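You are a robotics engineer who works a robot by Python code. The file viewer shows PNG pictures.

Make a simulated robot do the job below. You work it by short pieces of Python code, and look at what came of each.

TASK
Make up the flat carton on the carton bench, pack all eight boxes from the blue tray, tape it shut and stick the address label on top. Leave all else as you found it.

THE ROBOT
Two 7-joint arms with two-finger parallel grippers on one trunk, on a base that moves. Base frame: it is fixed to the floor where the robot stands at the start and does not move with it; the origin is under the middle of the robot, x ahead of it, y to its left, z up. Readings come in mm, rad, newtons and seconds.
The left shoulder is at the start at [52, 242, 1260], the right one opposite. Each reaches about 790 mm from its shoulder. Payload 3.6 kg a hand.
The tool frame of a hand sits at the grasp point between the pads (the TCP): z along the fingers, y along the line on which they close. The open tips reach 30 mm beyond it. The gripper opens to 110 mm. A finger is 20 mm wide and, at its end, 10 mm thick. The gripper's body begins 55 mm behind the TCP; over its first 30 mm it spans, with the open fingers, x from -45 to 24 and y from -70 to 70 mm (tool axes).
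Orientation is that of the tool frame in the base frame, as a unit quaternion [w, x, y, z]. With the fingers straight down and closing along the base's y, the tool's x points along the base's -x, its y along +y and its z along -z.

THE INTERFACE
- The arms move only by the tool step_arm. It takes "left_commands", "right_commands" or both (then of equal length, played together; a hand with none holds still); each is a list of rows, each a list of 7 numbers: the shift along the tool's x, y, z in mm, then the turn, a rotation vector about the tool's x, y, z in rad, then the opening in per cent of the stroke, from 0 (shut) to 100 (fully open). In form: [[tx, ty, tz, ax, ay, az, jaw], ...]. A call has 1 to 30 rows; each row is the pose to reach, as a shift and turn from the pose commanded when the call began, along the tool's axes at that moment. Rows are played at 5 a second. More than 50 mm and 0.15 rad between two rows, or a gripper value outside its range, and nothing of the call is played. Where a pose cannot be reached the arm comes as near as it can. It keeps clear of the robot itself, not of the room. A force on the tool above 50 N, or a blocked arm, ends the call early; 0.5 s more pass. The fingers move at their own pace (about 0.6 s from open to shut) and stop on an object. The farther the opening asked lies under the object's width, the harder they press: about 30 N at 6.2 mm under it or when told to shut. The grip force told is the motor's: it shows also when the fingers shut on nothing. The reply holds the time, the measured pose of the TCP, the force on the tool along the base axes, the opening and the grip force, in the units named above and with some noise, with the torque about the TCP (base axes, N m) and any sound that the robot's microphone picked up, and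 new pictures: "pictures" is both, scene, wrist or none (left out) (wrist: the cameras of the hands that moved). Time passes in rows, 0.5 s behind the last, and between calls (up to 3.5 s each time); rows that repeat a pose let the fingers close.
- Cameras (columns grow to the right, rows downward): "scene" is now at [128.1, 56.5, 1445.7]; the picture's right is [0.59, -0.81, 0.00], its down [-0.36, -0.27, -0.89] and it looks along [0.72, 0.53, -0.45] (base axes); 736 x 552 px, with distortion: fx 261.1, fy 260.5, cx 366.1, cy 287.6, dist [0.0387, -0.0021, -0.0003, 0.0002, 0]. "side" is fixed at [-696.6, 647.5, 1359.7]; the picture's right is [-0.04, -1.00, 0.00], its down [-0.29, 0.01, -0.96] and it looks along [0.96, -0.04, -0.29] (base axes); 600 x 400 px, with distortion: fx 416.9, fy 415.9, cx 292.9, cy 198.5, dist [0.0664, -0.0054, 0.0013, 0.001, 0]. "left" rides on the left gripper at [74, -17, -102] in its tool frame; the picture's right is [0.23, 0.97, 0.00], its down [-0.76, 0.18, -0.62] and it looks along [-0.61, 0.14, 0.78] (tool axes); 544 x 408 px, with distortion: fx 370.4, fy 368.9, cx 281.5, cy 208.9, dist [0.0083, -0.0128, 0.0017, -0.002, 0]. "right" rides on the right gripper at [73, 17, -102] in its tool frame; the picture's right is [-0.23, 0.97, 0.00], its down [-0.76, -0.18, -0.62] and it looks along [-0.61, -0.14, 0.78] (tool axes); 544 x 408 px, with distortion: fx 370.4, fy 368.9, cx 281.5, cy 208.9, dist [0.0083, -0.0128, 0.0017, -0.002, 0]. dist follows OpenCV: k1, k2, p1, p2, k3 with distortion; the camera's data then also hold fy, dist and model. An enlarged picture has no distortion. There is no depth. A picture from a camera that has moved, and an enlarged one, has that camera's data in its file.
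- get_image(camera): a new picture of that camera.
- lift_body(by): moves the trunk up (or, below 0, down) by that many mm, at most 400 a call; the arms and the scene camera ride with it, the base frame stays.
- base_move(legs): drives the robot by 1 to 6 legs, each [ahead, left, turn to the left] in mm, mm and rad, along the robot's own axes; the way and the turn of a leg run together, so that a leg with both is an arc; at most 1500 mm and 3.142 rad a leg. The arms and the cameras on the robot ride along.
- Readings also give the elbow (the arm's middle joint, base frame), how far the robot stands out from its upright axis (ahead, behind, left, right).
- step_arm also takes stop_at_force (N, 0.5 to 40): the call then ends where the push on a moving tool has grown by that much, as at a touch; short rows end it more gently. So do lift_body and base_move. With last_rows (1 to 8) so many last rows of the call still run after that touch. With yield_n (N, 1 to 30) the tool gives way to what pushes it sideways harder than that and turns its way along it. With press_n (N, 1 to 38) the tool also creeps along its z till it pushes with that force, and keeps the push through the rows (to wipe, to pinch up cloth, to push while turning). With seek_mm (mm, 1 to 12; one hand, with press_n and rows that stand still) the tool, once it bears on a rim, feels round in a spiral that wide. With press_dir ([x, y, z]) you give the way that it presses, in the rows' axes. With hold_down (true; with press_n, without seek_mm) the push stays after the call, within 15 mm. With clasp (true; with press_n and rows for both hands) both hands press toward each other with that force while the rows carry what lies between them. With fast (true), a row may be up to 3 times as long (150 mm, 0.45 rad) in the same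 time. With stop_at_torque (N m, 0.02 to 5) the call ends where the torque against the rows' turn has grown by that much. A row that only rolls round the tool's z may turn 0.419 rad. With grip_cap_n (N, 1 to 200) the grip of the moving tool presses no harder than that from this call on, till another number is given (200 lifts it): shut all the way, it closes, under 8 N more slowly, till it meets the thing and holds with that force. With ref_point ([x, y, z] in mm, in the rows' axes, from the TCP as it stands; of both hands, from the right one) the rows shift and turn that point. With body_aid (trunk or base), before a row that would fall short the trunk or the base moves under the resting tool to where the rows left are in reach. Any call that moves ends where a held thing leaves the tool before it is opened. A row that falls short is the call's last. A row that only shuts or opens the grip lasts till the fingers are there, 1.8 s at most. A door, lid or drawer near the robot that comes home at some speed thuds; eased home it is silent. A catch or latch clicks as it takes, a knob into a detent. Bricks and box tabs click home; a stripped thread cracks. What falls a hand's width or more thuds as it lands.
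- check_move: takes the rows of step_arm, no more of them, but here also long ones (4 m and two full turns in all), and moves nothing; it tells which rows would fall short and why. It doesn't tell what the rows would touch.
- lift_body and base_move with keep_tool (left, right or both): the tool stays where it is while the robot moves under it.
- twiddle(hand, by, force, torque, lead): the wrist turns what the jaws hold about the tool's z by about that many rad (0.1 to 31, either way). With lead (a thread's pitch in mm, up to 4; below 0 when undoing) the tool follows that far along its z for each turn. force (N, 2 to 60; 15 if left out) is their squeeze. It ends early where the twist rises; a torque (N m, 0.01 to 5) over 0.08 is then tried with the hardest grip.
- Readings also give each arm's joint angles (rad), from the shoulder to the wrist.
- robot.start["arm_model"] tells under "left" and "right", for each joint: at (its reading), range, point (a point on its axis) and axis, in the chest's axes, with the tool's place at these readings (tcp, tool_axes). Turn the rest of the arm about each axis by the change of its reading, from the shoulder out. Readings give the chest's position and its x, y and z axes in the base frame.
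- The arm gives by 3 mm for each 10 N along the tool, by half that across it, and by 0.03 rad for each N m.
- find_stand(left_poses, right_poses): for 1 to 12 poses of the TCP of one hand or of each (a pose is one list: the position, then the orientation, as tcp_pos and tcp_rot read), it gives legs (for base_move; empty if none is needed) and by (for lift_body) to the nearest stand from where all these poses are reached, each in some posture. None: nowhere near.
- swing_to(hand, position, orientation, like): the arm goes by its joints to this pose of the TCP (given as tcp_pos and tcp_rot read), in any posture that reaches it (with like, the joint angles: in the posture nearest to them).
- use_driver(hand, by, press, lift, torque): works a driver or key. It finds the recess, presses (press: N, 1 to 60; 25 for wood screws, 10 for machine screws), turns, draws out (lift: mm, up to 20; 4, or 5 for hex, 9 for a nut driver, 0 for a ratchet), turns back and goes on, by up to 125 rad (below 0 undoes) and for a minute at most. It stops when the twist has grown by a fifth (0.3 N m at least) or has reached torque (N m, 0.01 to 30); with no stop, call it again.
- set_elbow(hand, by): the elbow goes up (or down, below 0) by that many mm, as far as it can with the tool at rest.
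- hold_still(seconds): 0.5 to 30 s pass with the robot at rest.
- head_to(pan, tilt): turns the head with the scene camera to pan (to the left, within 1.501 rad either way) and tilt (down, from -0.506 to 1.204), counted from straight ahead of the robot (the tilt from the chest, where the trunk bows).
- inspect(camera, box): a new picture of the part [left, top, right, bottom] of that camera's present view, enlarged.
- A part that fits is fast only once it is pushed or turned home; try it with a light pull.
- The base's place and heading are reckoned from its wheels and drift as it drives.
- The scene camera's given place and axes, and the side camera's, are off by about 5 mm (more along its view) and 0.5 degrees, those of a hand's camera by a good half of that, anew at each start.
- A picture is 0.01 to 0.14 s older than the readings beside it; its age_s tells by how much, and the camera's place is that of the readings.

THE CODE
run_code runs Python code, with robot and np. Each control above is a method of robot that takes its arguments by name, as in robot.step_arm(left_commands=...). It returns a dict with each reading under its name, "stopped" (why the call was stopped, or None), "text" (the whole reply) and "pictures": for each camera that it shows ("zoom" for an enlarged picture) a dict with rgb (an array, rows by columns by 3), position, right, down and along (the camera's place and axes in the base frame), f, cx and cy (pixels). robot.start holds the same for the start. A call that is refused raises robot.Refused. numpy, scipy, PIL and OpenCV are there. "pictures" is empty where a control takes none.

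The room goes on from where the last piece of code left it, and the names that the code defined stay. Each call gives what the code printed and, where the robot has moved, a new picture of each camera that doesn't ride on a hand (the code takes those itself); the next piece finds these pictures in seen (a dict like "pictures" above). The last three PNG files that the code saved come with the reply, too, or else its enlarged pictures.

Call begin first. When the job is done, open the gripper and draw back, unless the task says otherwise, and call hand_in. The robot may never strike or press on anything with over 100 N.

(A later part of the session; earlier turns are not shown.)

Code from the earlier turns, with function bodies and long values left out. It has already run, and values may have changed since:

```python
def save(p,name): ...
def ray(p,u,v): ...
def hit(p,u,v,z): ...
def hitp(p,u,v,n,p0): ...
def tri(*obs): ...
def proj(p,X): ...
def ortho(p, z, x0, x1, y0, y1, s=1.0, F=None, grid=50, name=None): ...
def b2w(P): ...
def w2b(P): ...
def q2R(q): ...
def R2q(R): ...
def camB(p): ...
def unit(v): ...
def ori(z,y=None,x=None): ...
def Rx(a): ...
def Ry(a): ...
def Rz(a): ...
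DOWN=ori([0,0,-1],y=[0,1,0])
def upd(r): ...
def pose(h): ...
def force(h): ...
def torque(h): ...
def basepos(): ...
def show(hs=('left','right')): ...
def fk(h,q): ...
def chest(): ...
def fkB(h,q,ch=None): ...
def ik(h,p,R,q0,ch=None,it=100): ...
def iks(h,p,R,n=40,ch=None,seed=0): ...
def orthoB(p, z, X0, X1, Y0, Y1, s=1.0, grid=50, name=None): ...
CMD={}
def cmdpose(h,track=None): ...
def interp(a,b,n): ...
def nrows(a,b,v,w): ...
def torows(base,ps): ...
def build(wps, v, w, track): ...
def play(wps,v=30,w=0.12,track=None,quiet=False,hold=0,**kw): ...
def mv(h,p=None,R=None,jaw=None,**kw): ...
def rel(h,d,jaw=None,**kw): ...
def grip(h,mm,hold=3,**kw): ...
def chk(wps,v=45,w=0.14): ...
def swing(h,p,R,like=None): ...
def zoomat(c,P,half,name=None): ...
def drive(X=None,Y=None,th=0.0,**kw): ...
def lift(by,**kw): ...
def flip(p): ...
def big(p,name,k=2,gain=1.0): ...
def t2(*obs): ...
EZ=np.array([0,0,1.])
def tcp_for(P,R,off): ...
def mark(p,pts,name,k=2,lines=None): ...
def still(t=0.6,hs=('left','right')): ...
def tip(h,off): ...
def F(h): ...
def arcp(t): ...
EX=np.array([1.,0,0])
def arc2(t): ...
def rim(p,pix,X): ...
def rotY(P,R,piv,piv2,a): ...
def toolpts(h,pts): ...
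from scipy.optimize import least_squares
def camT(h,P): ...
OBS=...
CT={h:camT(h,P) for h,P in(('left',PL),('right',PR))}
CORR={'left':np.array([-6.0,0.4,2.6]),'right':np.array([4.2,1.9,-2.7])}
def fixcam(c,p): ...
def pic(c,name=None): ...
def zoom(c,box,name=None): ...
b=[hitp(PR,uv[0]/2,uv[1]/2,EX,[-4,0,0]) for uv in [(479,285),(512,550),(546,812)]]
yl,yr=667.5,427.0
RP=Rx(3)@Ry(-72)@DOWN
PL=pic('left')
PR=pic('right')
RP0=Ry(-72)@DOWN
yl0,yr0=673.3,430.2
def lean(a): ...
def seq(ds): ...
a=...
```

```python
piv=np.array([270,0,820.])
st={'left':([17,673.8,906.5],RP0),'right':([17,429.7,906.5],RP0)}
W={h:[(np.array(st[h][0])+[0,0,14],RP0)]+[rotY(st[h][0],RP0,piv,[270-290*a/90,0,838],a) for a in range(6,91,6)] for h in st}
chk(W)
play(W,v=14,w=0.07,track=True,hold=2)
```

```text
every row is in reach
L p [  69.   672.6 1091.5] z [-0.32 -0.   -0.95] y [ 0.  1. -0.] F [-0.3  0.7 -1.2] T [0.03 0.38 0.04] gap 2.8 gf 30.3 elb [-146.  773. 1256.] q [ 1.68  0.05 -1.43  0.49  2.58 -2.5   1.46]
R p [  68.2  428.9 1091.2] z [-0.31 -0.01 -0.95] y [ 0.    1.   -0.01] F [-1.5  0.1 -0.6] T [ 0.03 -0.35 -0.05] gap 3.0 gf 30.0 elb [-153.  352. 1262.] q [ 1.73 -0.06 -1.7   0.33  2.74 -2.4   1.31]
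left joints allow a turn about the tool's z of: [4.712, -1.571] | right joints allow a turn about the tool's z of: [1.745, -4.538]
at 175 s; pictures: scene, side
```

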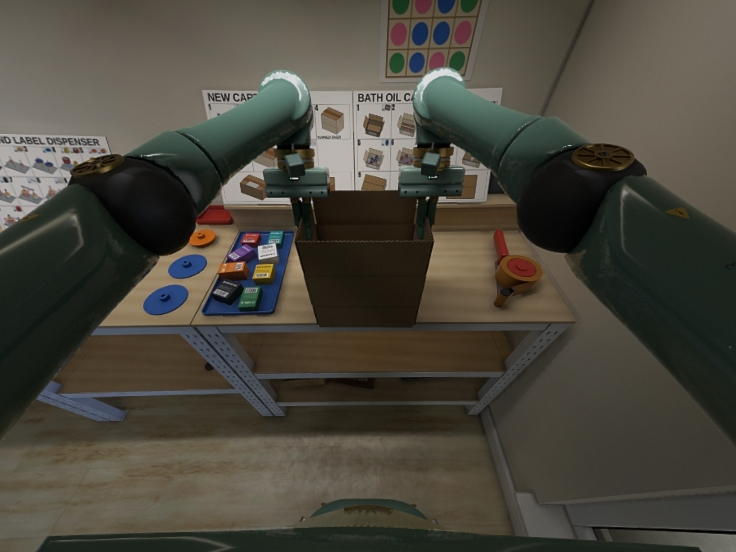

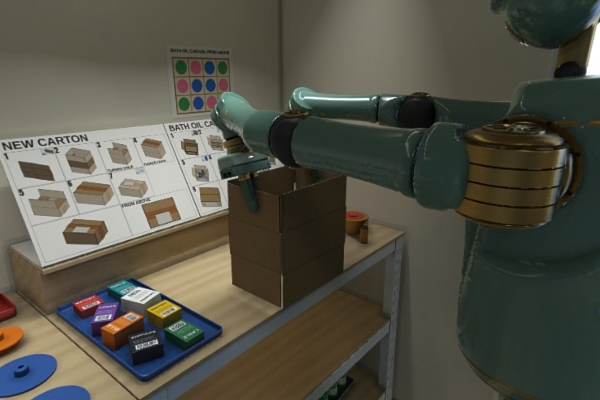

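```python
import time
drive(-410,610,th=None);show()
pl,Rl=pose('left');pr,Rr=pose('right');mid=(pl+pr)/2;print(mid,pl-pr)
RS=Ry(18)@DOWN
play({'left':[([120,615+122,1079],RS)],'right':[([120,615-122,1079],RS)]},v=8,hold=2)
for i in range(8):
    f=F('left')[2]+F('right')[2]
    if f>1.0: break
    play({'left':[(CMD['left'][0]-1.5*EZ,RS)],'right':[(CMD['right'][0]-1.5*EZ,RS)]},track=True,hold=3,quiet=True)
    print(pose('left')[0],F('left').round(1),F('right').round(1))
```

```text
base [-410.1   614.99   -0.02] None
L p [ 173.2  735.  1088.2] z [-0.31  0.   -0.95] y [ 0.01  1.   -0.  ] F [-0.4  1.3 -1.5] T [0.06 0.37 0.  ] gap 2.8 gf 29.8 elb [ -40.  830. 1253.] q [ 1.68  0.04 -1.43  0.48  2.58 -2.5   1.46]
R p [ 171.2  492.2 1091. ] z [-0.31 -0.   -0.95] y [ 0.  1. -0.] F [ 0.2 -2.8 -0.7] T [-0.13 -0.29 -0.02] gap 3.0 gf 29.9 elb [ -51.  413. 1262.] q [ 1.73 -0.06 -1.7   0.34  2.74 -2.4   1.31]
[ 172.23  613.59 1089.6 ] [  2.02 242.78  -2.8 ]
L p [ 117.5  737.5 1081.5] z [-0.32 -0.   -0.95] y [ 0.  1. -0.] F [-0.2 -2.3  0. ] T [-0.05  0.06 -0.03] gap 2.8 gf 30.0 elb [ -49.  920. 1244.] q [ 1.65  0.32 -1.48  1.09  2.64 -2.37  1.71]
R p [ 119.6  493.6 1080.6] z [-0.31  0.   -0.95] y [0. 1. 0.] F [ 0.3  1.1 -0.4] T [ 0.02 -0.09  0.01] gap 3.0 gf 29.7 elb [ -49.  314. 1263.] q [ 1.73  0.26 -1.64  1.03  2.66 -2.22  1.58]
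left joints allow a turn about the tool's z of: [5.061, -1.571] | right joints allow a turn about the tool's z of: [1.571, -5.061]
[ 118.59  738.08 1079.  ] [-0.3 -0.3  0. ] [-0.1  0.2  0.1]
[ 118.02  737.96 1078.3 ] [ 0.1  0.6 -0.4] [-0.5 -0.2 -1.1]
[ 118.88  736.44 1076.3 ] [ 0.   0.  -0.6] [ 0.3 -0.  -1. ]
[ 119.48  737.27 1075.2 ] [-0.1  0.1 -0.4] [ 0.5 -0.5 -0.8]
[ 119.42  737.63 1073.6 ] [ 1.1  0.7 -1. ] [ 0.1 -0.7 -0.8]
[ 118.41  737.1  1072.5 ] [ 0.2  0.3 -0.4] [ 0.4  0.2 -0.7]
[ 118.62  735.25 1069.5 ] [-0.2 -0.8  0.7] [ 0.4 -0.2  1.9]
at 185 s; pictures: scene, side
```

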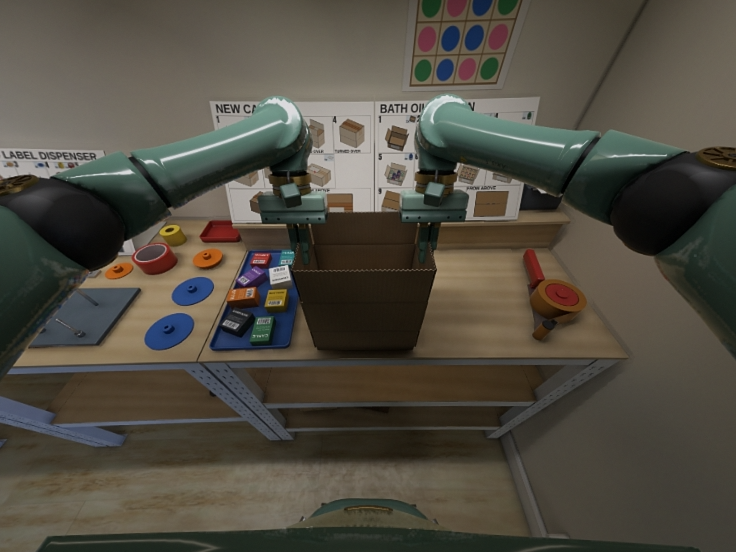

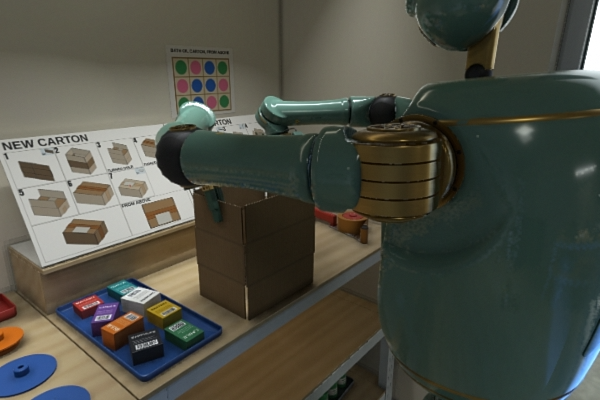

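```python
play({'left':[(CMD['left'][0]+0.7*EZ,RS,20),(None,None,36)],'right':[(CMD['right'][0]+0.7*EZ,RS,20),(None,None,36)]},track=True,hold=2,quiet=True)
play({'left':[([135,737,1150],RS),([120,790,1170],Rx(-20)@DOWN,0)],'right':[([135,493,1150],RS),([120,440,1170],Rx(20)@DOWN,0)]},v=15,hold=2,quiet=True)
Z=zoom('scene',[250,170,490,370],'a.png')
PL=pic('left');PR=pic('right')
def boxlines(cx,cy,z,L=245,W=174,yaw=0):
    Q=Rz(yaw);return [np.array([cx,cy,z])+Q@np.array([a*W/2,b*L/2,0]) for a,b in((1,1),(1,-1),(-1,-1),(-1,1),(1,1))]
mark(pic('scene'),None,'b.png',lines=[boxlines(119,615,z) for z in (820,1004,1092)])
mark(PR,None,'c.png',lines=[boxlines(119,615,z) for z in (820,1004,1092)])
```

```text
at 189 s; pictures: scene, side, a.png, b.png, c.png
```

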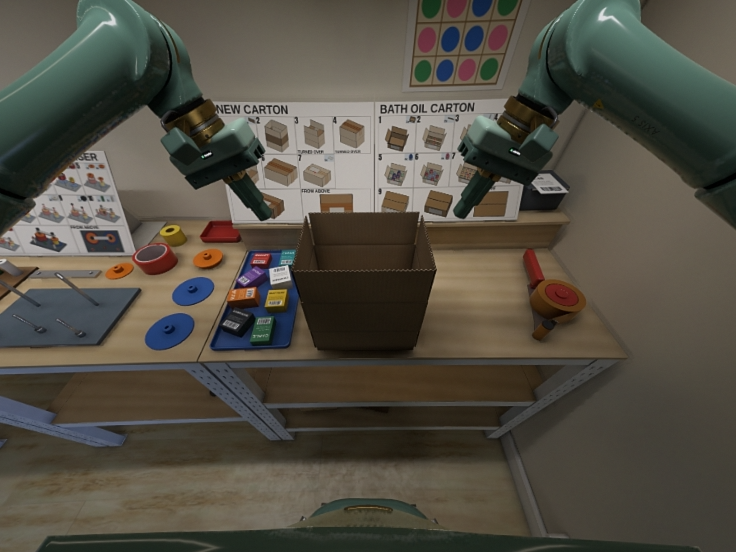

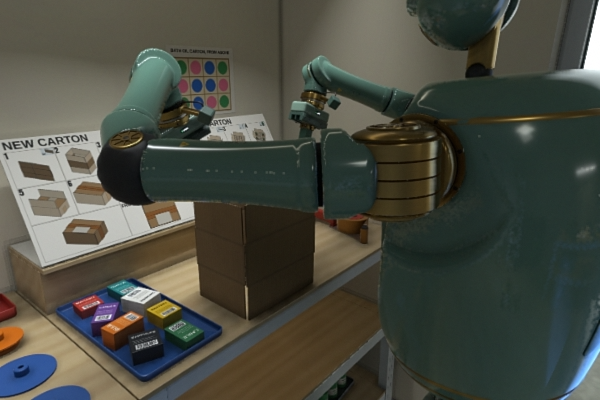

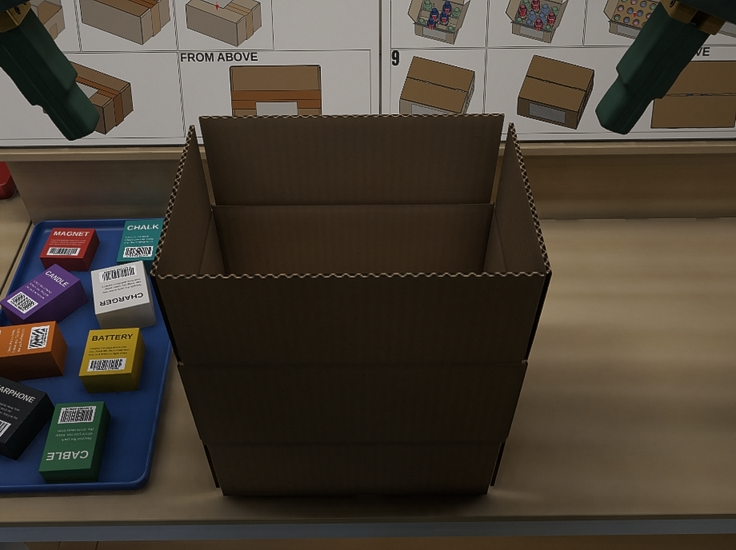

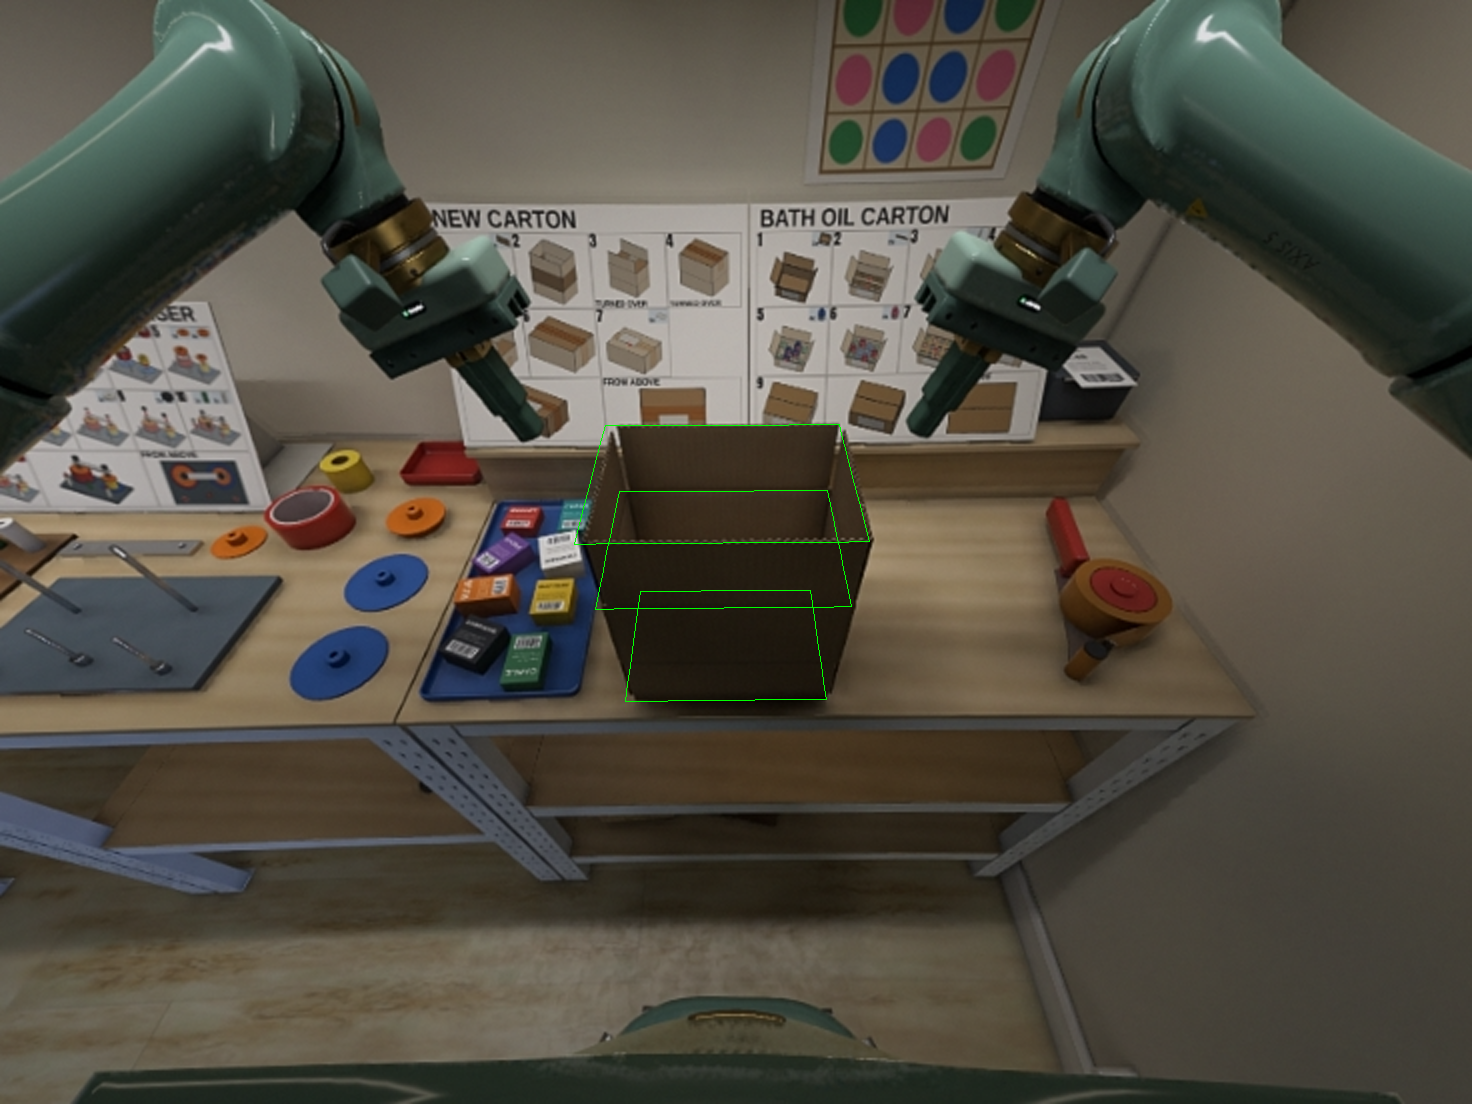

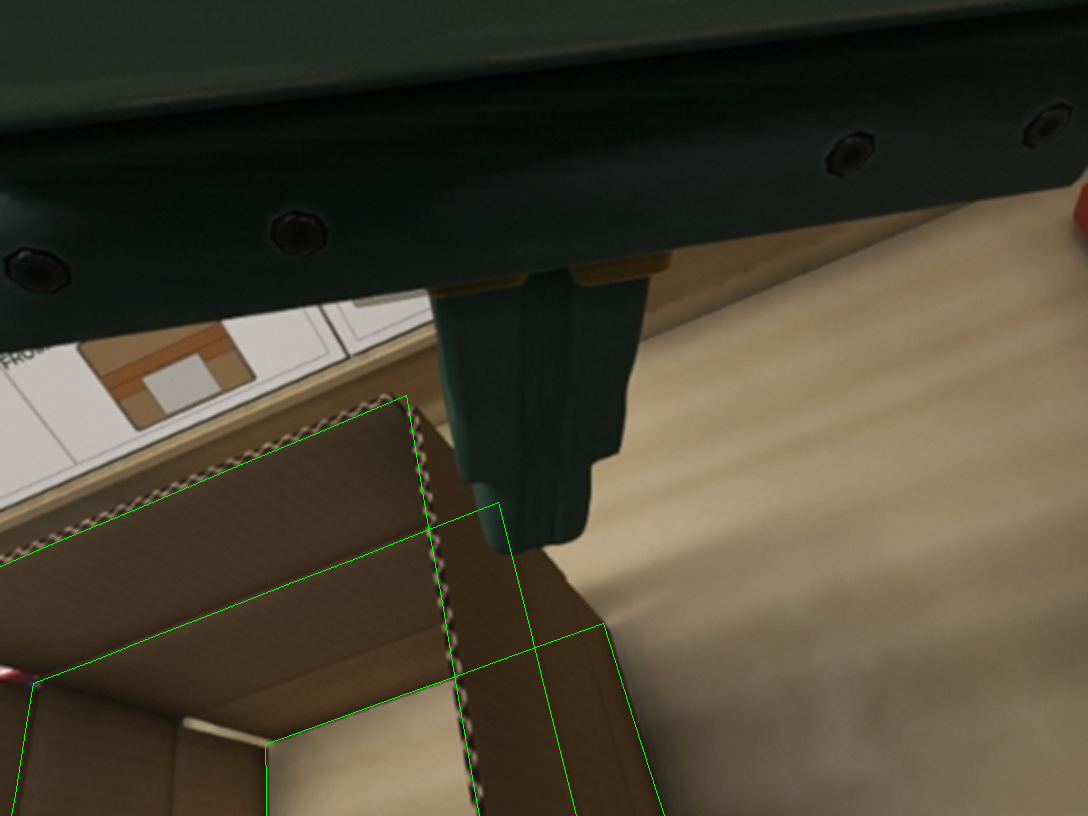

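```python
CX,CY=119.,614.5;HL=121.5;HW=85.5
def minor(a,zh,r=55,gap=7.5,tilt=20,dx=6):
    s,c=np.sin(np.radians(a)),np.cos(np.radians(a));out={}
    for h,sg in(('left',1),('right',-1)):
        R_=Rx(-sg*tilt)@DOWN
        cpt=np.array([CX+dx,CY+sg*(HL-r*s+gap*c),zh+r*c+gap*s])
        out[h]=(tcp_for(cpt,R_,[0,-sg*4,24]),R_,0)
    return out
ZH=1003.
play(seq([minor(0,ZH,gap=25)]),v=15,quiet=True)
for a in (0,15,30,45,60,75,90,103,116):
    play(seq([minor(a,ZH)]),v=6,track=True,hold=2,quiet=True)
    print(a,F('left').round(1),F('right').round(1))
    if max(np.linalg.norm(F('left')),np.linalg.norm(F('right')))>9: break
Z=zoom('scene',[250,170,490,370],'a.png')
PR=pic('right');big(PR,'b.png')
```

```text
0 [0.4 1.3 0.1] [ 1.  -1.7  0.7]
15 [0.4 4.3 0.2] [-0.2 -6.1 -1.1]
30 [0.6 7.2 0. ] [ 0.6 -7.3 -0.7]
45 [-1.3  6.1  0.7] [ 0.6 -5.3  0.4]
60 [0.6 6.4 1.3] [ 0.6 -5.3  2.4]
75 [-0.2  6.8  3.2] [ 0.3 -3.7  2.9]
90 [-1.1  3.9  5.3] [ 0.9 -2.6  3.5]
103 [1.  2.9 5.2] [ 0.5 -2.9  3.9]
116 [0.3 0.8 6.6] [-0.7 -1.2  4.9]
at 201 s; pictures: scene, side, a.png, b.png
```

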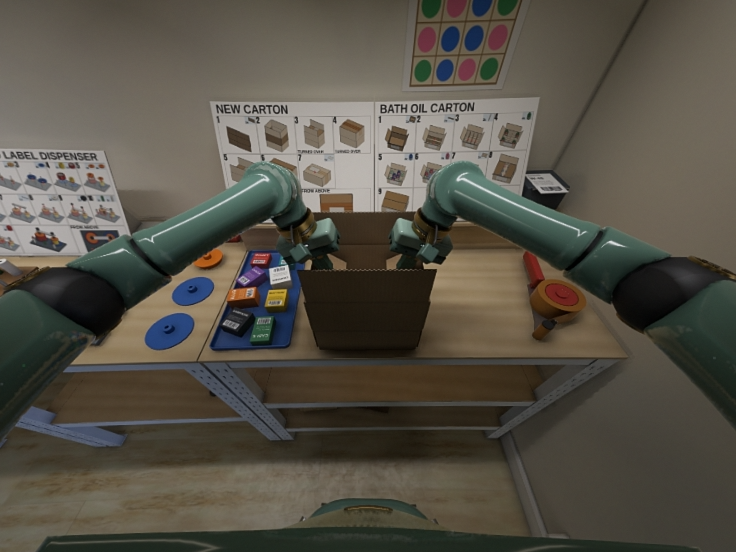

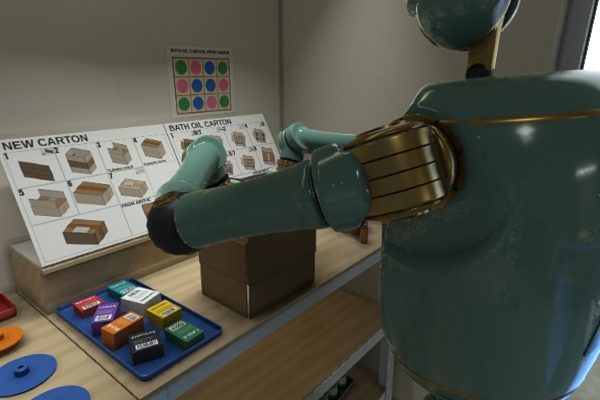

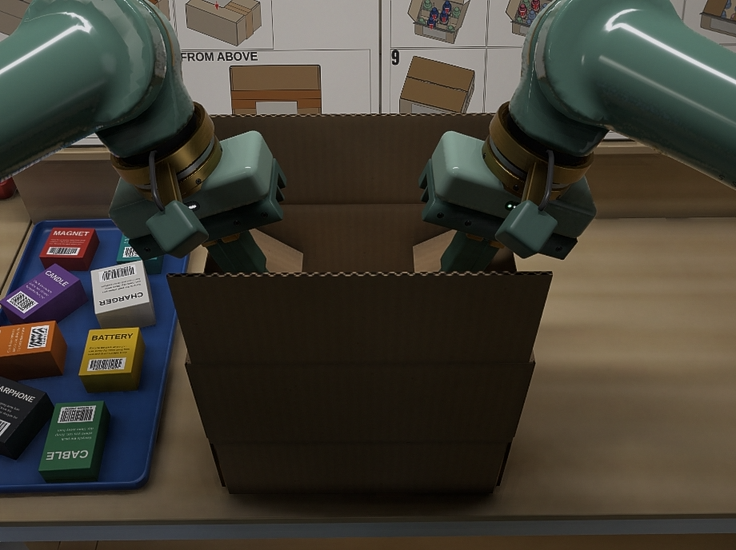

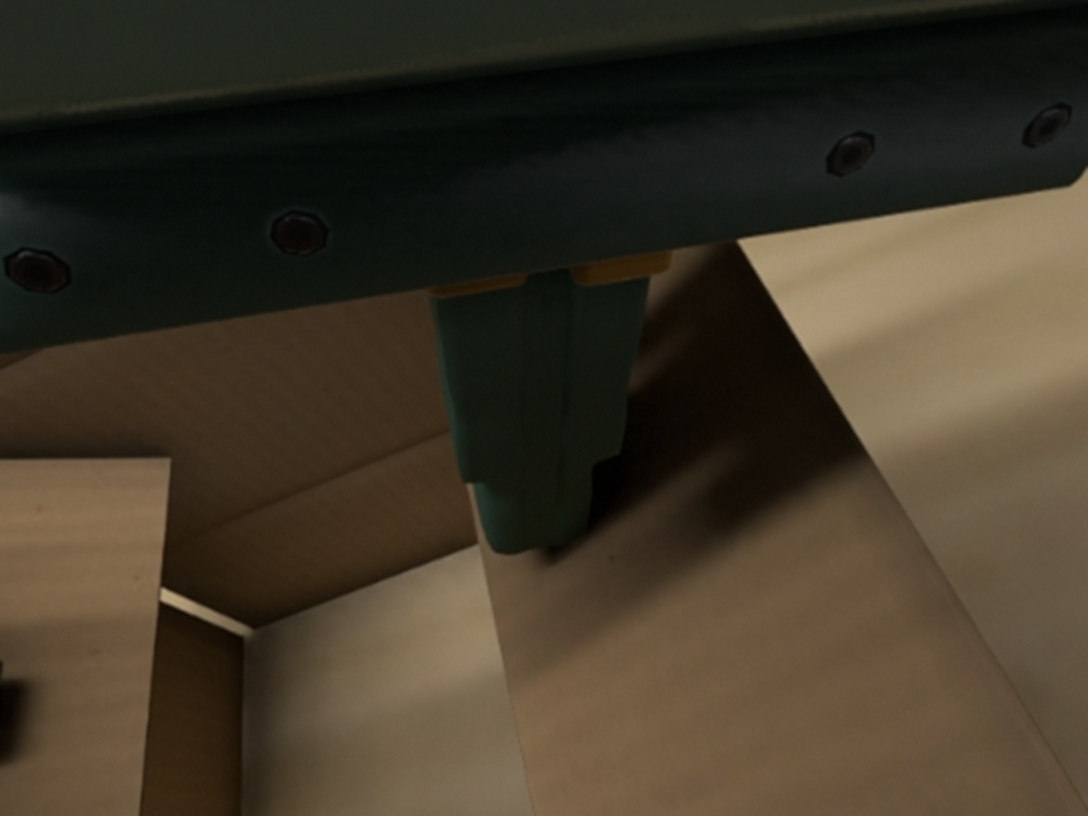

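```python
for a in (100,88,76,64):
    play(seq([minor(a,ZH)]),v=6,track=True,hold=3,quiet=True)
    print(a,F('left').round(1),F('right').round(1))
play({h:[(CMD[h][0]+[0,s*25,60],None)] for h,s in(('left',1),('right',-1))},v=12,quiet=True)
Z=zoom('scene',[250,170,490,370],'a.png')
PR=pic('right')
def flapline(a,sg,zh,r=84):
    s,c=np.sin(np.radians(a)),np.cos(np.radians(a));return [[CX-82,CY+sg*(HL-r*s),zh+r*c],[CX+82,CY+sg*(HL-r*s),zh+r*c],[CX+82,CY+sg*HL,zh]]
mark(PR,None,'b.png',lines=[flapline(a,s,ZH) for a in(60,75,90) for s in(1,-1)])
```

```text
100 [ 0.9 -3.6  1.5] [-0.6  1.9  2.6]
88 [-0.3 -0.7  1.1] [-0.3  1.4  1.1]
76 [0.5 0.1 0.5] [-1.   0.   0.3]
64 [0.  0.1 0.1] [ 0.5 -1.  -0.1]
at 207 s; pictures: scene, side, a.png, b.png
```

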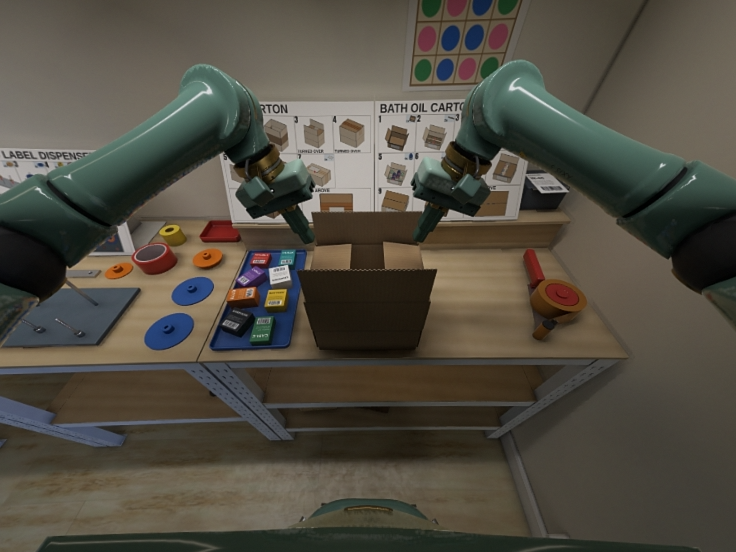

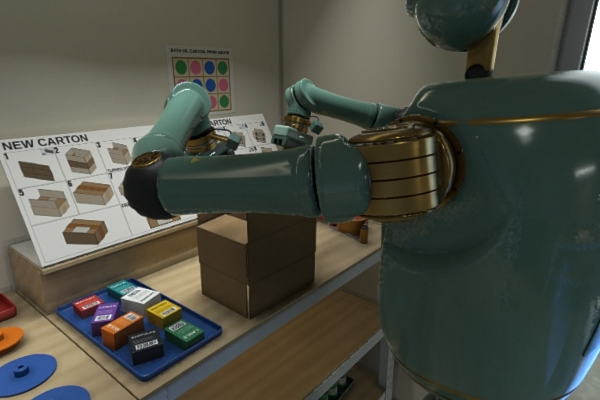

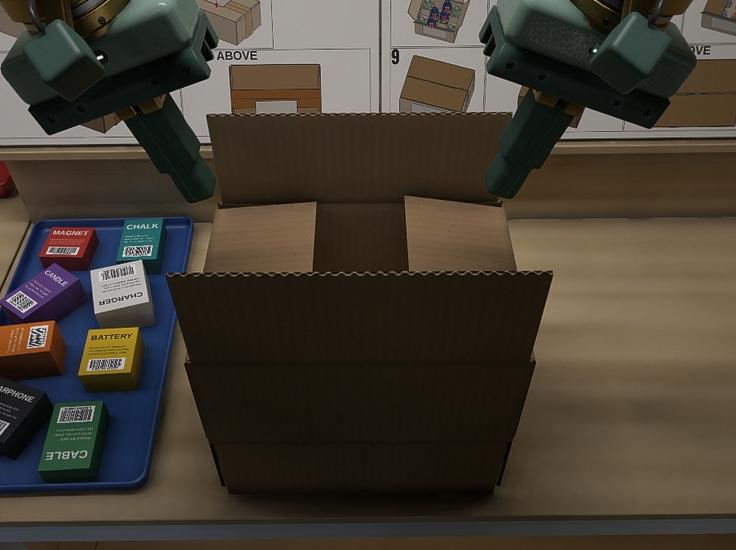

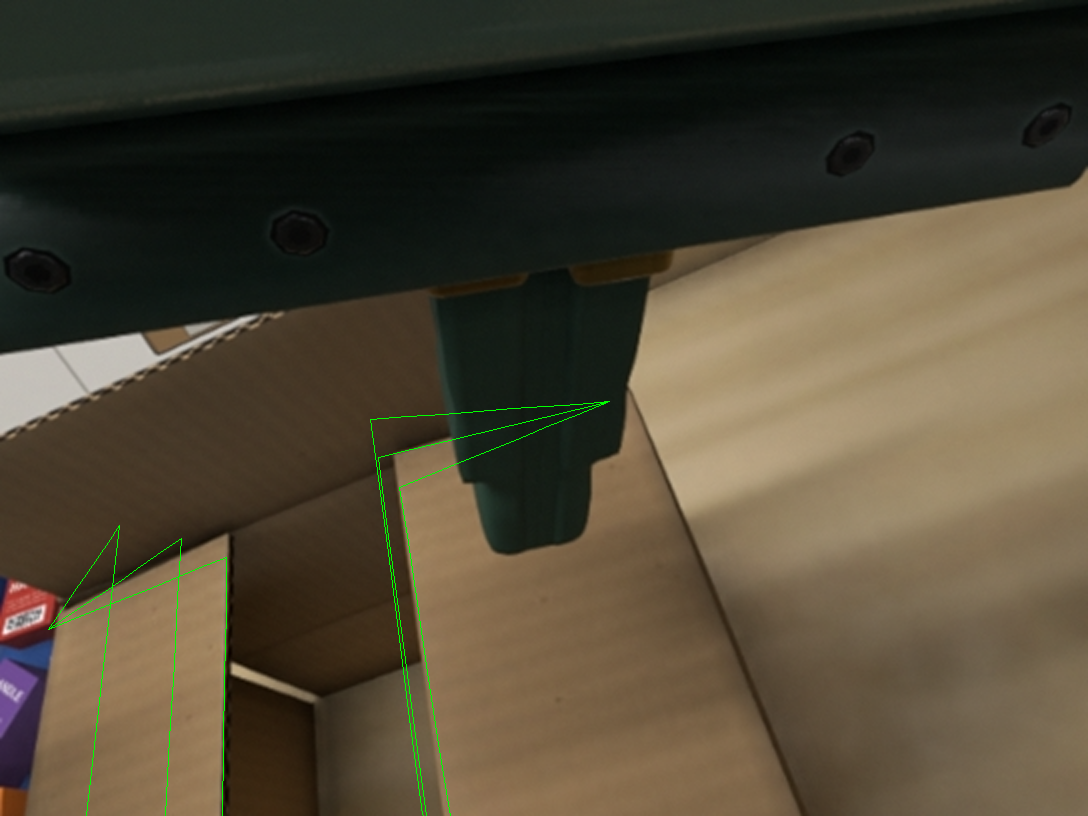

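```python
CY=610.5;CX=121
play(seq([minor(70,ZH),minor(90,ZH),minor(105,ZH),minor(118,ZH)]),v=7,hold=2,quiet=True)
for t in (1,3,10,20):
    upd(robot.hold_still(seconds=t));print(t,F('left').round(1),F('right').round(1))
for a in (105,95,85,70):
    play(seq([minor(a,ZH)]),v=6,track=True,hold=4,quiet=True)
    print(a,F('left').round(1),F('right').round(1))
play({h:[(CMD[h][0]+[0,s*45,70],None)] for h,s in(('left',1),('right',-1))},v=12,quiet=True)
Z=zoom('scene',[250,170,490,370],'a.png')
PR=pic('right')
mark(PR,None,'b.png',lines=[flapline(a,s,ZH+2) for a in(90,) for s in(1,-1)]+[boxlines(CX,CY,1092)])
```

```text
1 [1.  1.  5.5] [-0.9 -0.2  5.2]
3 [0.  0.1 4.7] [-0.6 -1.1  4.2]
10 [ 0.5 -0.6  4. ] [-1.1 -0.6  3. ]
20 [-0.  -0.7  3.4] [-0.  -0.4  3.9]
105 [-0.3 -1.7  0.9] [0.  0.6 1.8]
95 [-0.5 -0.2  1. ] [0.1 0.8 0.3]
85 [-0.3 -1.2 -0.2] [ 0.5  0.1 -0.4]
70 [ 0.3  0.1 -0.5] [-0.1 -0.1  1.1]
at 253 s; pictures: scene, side, a.png, b.png
```

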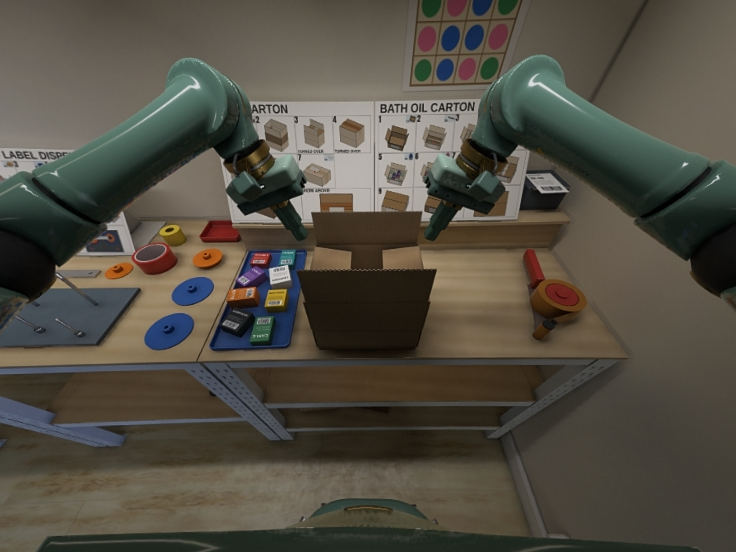

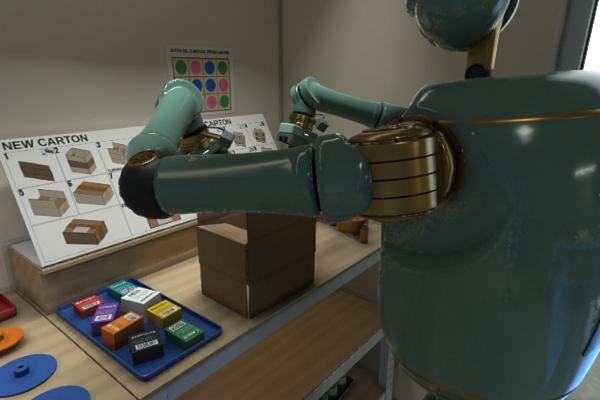

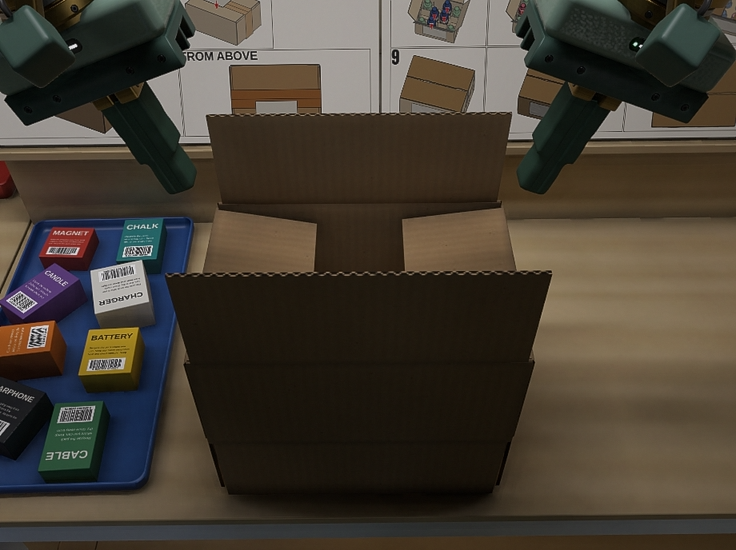

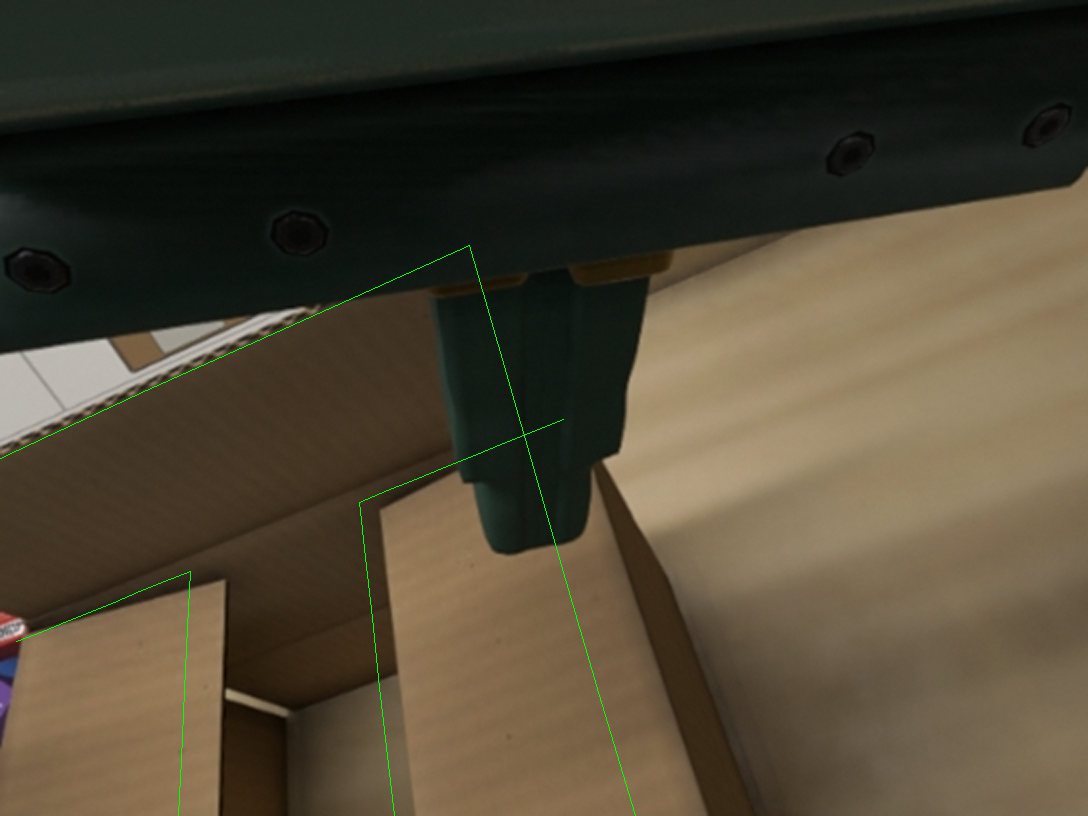

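```python
play({'left':[([60,830,1170],DOWN,0)],'right':[([100,330,1150],DOWN,60),([120,180,1020],Rz(-9)@DOWN,100)]},quiet=True)
lift(-80,keep_tool='both');show()
mv('right',[150,160,1020],Rz(-9)@Ry(6)@DOWN)
G4=pic('right');big(G4,'a.png')
orthoB(G4,863,40,400,0,240,2.6,grid=20,name='b.png');
```

```text
chest [-351.95  610.91 1169.6 ] None
L p [  59.9  829.9 1171.8] z [ 0.  0. -1.] y [0. 1. 0.] F [-0.4 -0.4  0.8] T [ 0.01 -0.   -0.02] gap 0.0 gf 23.4 elb [-101. 1049. 1259.] q [ 2.12  0.78 -1.45  1.73  2.85 -2.44  1.97]
R p [ 101.3  327.7 1151.5] z [ 0.01  0.   -1.  ] y [0. 1. 0.] F [ 0.1 -0.4  0.8] T [-0.02 -0.03 -0.01] gap 65.9 gf 0.1 elb [-115.  161. 1241.] q [ 2.04  0.81 -1.45  1.54  2.73 -2.46  1.72]
R p [ 149.8  159.5 1017.1] z [-0.11  0.02 -0.99] y [0.16 0.99 0.  ] F [ 0.7 -0.8  0.2] T [ 0.01 -0.01  0.  ] gap 65.9 gf 0.1 elb [-117.  146. 1171.] q [ 1.7   0.87 -1.36  1.03  2.34 -2.31  1.15]
right joints allow a turn about the tool's z of: [2.094, -4.538]
at 259 s; pictures: scene, side, a.png, b.png
```

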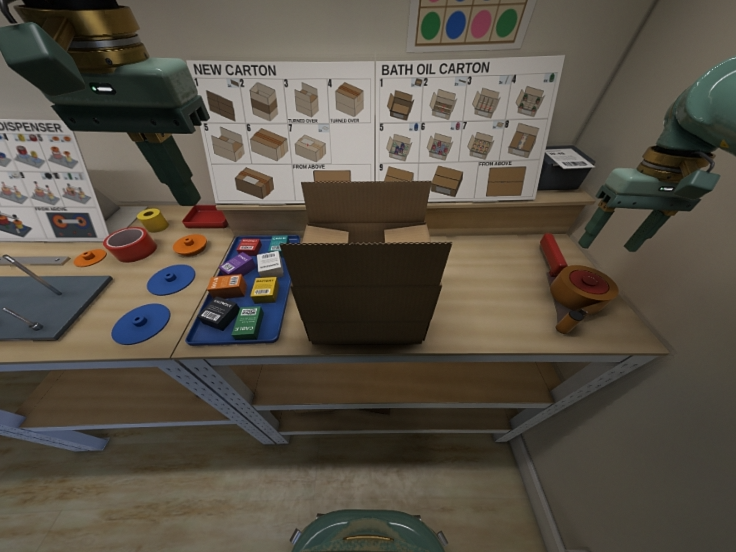

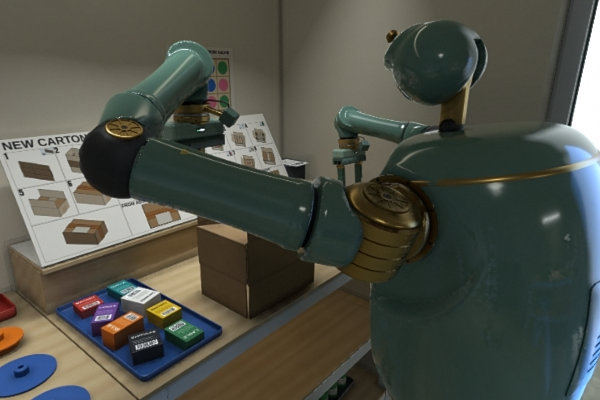

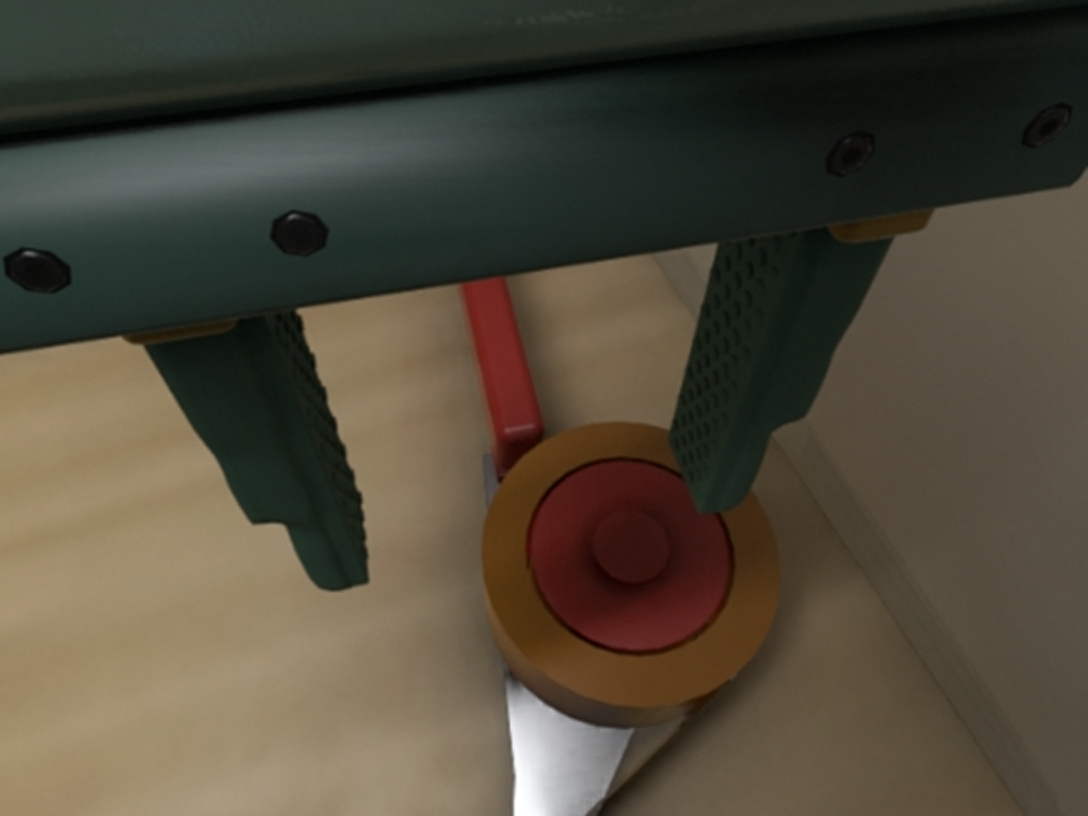

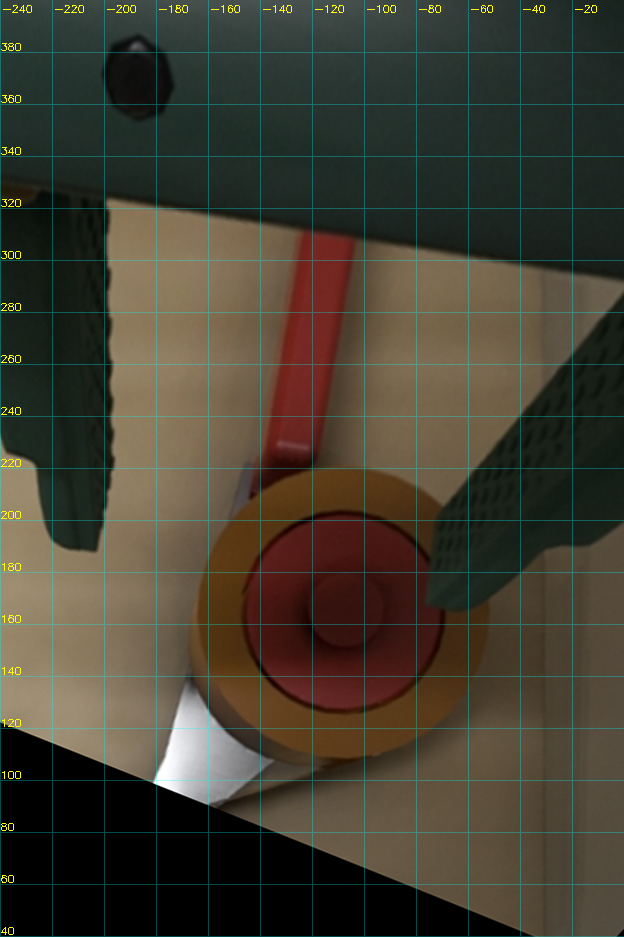

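```python
mv('left',[0,860,1180],quiet=True)
drive(-355,570,th=None,keep_tool='right');show()
RG=Rz(-9.3)@DOWN
mv('right',[225,130,950],RG,jaw=50)
G5=pic('right');big(G5,'a.png')
orthoB(G5,863,160,400,40,200,4,grid=20,name='b.png');
```

```text
base [-357.2   570.07   -0.02] None
L p [  56.6  816.4 1179.3] z [ 0.  0. -1.] y [0. 1. 0.] F [-0.7  0.6  0.5] T [0.   0.   0.01] gap 0.0 gf 24.0 elb [-120. 1040. 1311.] q [ 2.53  0.93 -1.88  1.95  2.86 -2.14  1.74]
R p [ 149.1  159.7 1017.7] z [-0.11  0.02 -0.99] y [0.16 0.99 0.  ] F [ 0.   0.  -0.3] T [-0.01  0.01  0.01] gap 65.9 gf 0.0 elb [-102.   66. 1167.] q [ 1.72  1.04 -1.42  1.48  2.43 -2.26  1.4 ]
R p [223. 132. 949.] z [-0.01 -0.01 -1.  ] y [ 0.16  0.99 -0.01] F [-0.7 -0.5 -0.1] T [-0.01 -0.01 -0.02] gap 54.7 gf 0.0 elb [ -64.  102. 1128.] q [ 1.53  0.87 -1.29  1.11  2.06 -2.    1.02]
right joints allow a turn about the tool's z of: [2.094, -4.189]
at 263 s; pictures: scene, side, a.png, b.png
```

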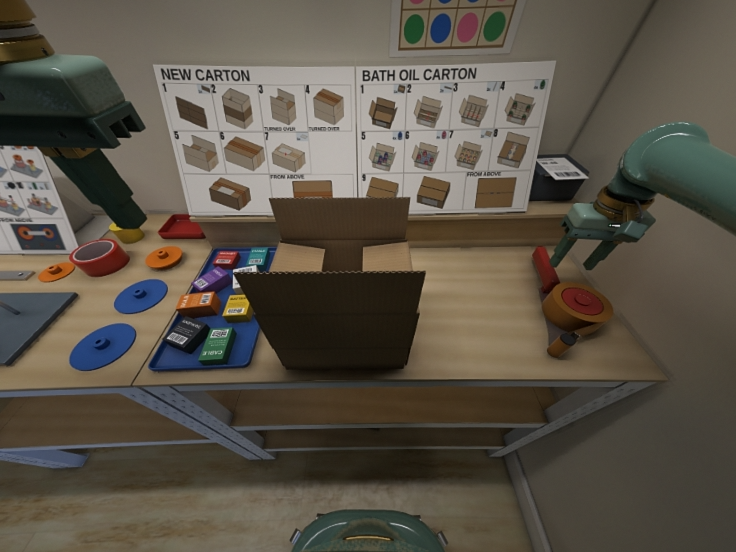

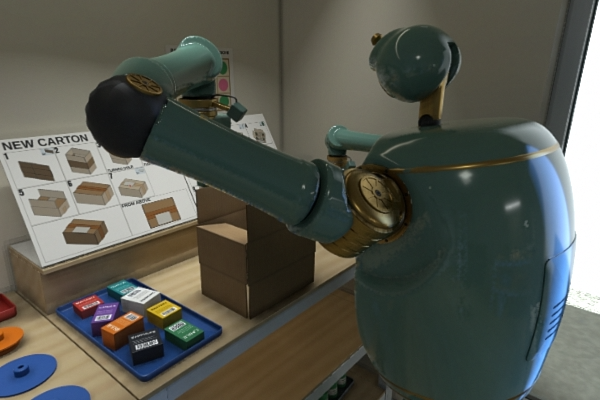

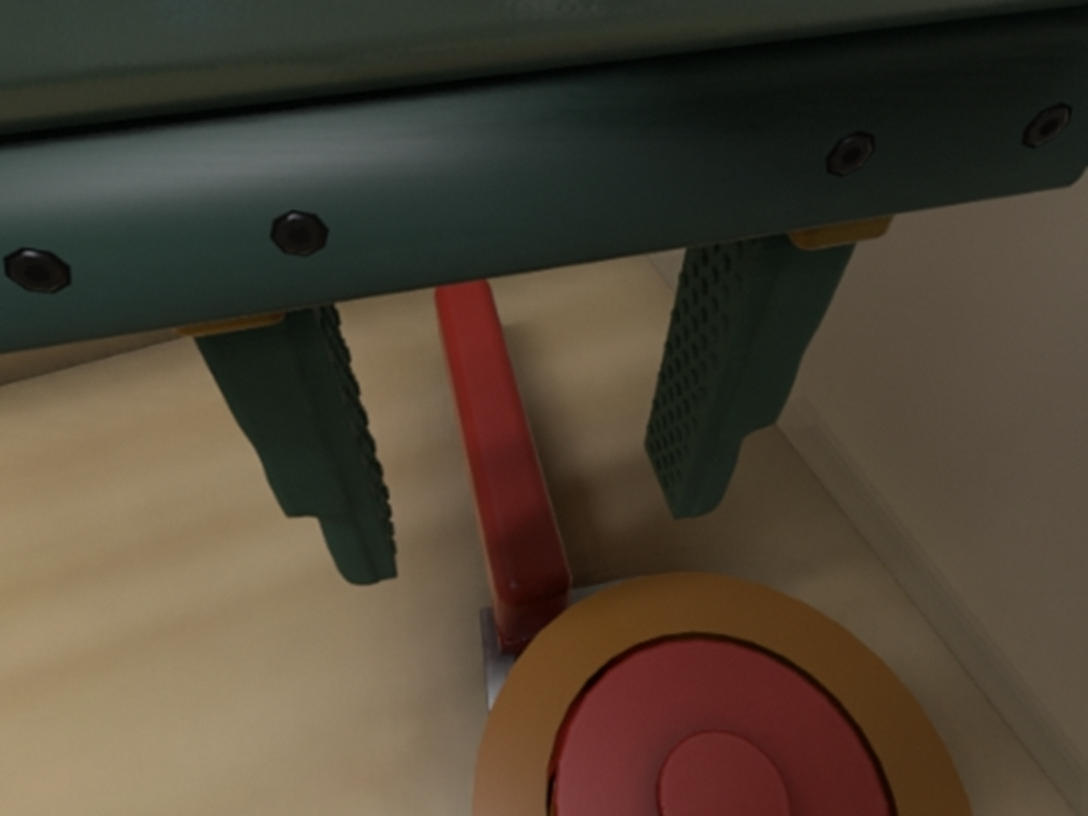

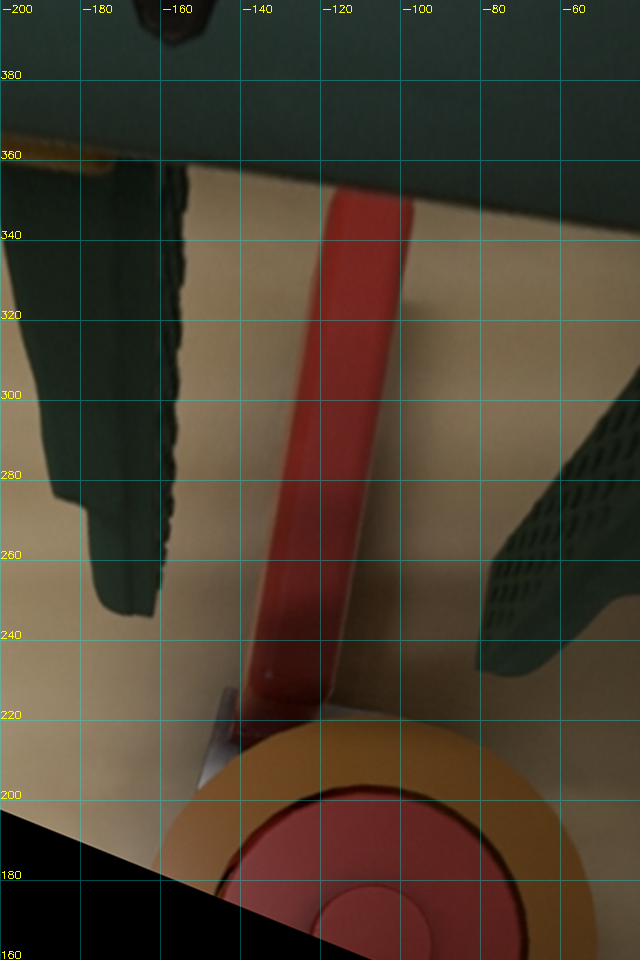

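```python
GP0=np.array([246,124.6,856.])
play({'right':[([246,124.6,900],RG,40),(GP0,RG,40)]},v=10,stop_at_force=5,quiet=True)
grip('right',0,hold=6)
GP0m=pose('right')
rel('right',[0,0,25],v=5,hold=4,track=True)
G6=pic('right');big(G6,'a.png')
Z=zoom('scene',[500,200,660,380],'b.png')
```

```text
R p [249.1 124.3 857.5] z [ 0.01  0.   -1.  ] y [0.16 0.99 0.  ] F [ 0.3 -0.   0.1] T [-0.01  0.07  0.05] gap 22.0 gf 29.6 elb [ -41.  139. 1092.] q [ 1.4   0.7  -1.25  0.78  1.86 -1.74  0.73]
right joints allow a turn about the tool's z of: [2.269, -3.665]
R p [248.6 123.  882.2] z [ 0.    0.01 -1.  ] y [0.16 0.99 0.01] F [-0.7 -0.9 -4.2] T [ 0.03 -0.27 -0.01] gap 22.0 gf 29.3 elb [ -40.  135. 1100.] q [ 1.43  0.73 -1.25  0.82  1.9  -1.81  0.78]
right joints allow a turn about the tool's z of: [2.269, -3.84]
at 271 s; pictures: scene, side, a.png, b.png
```

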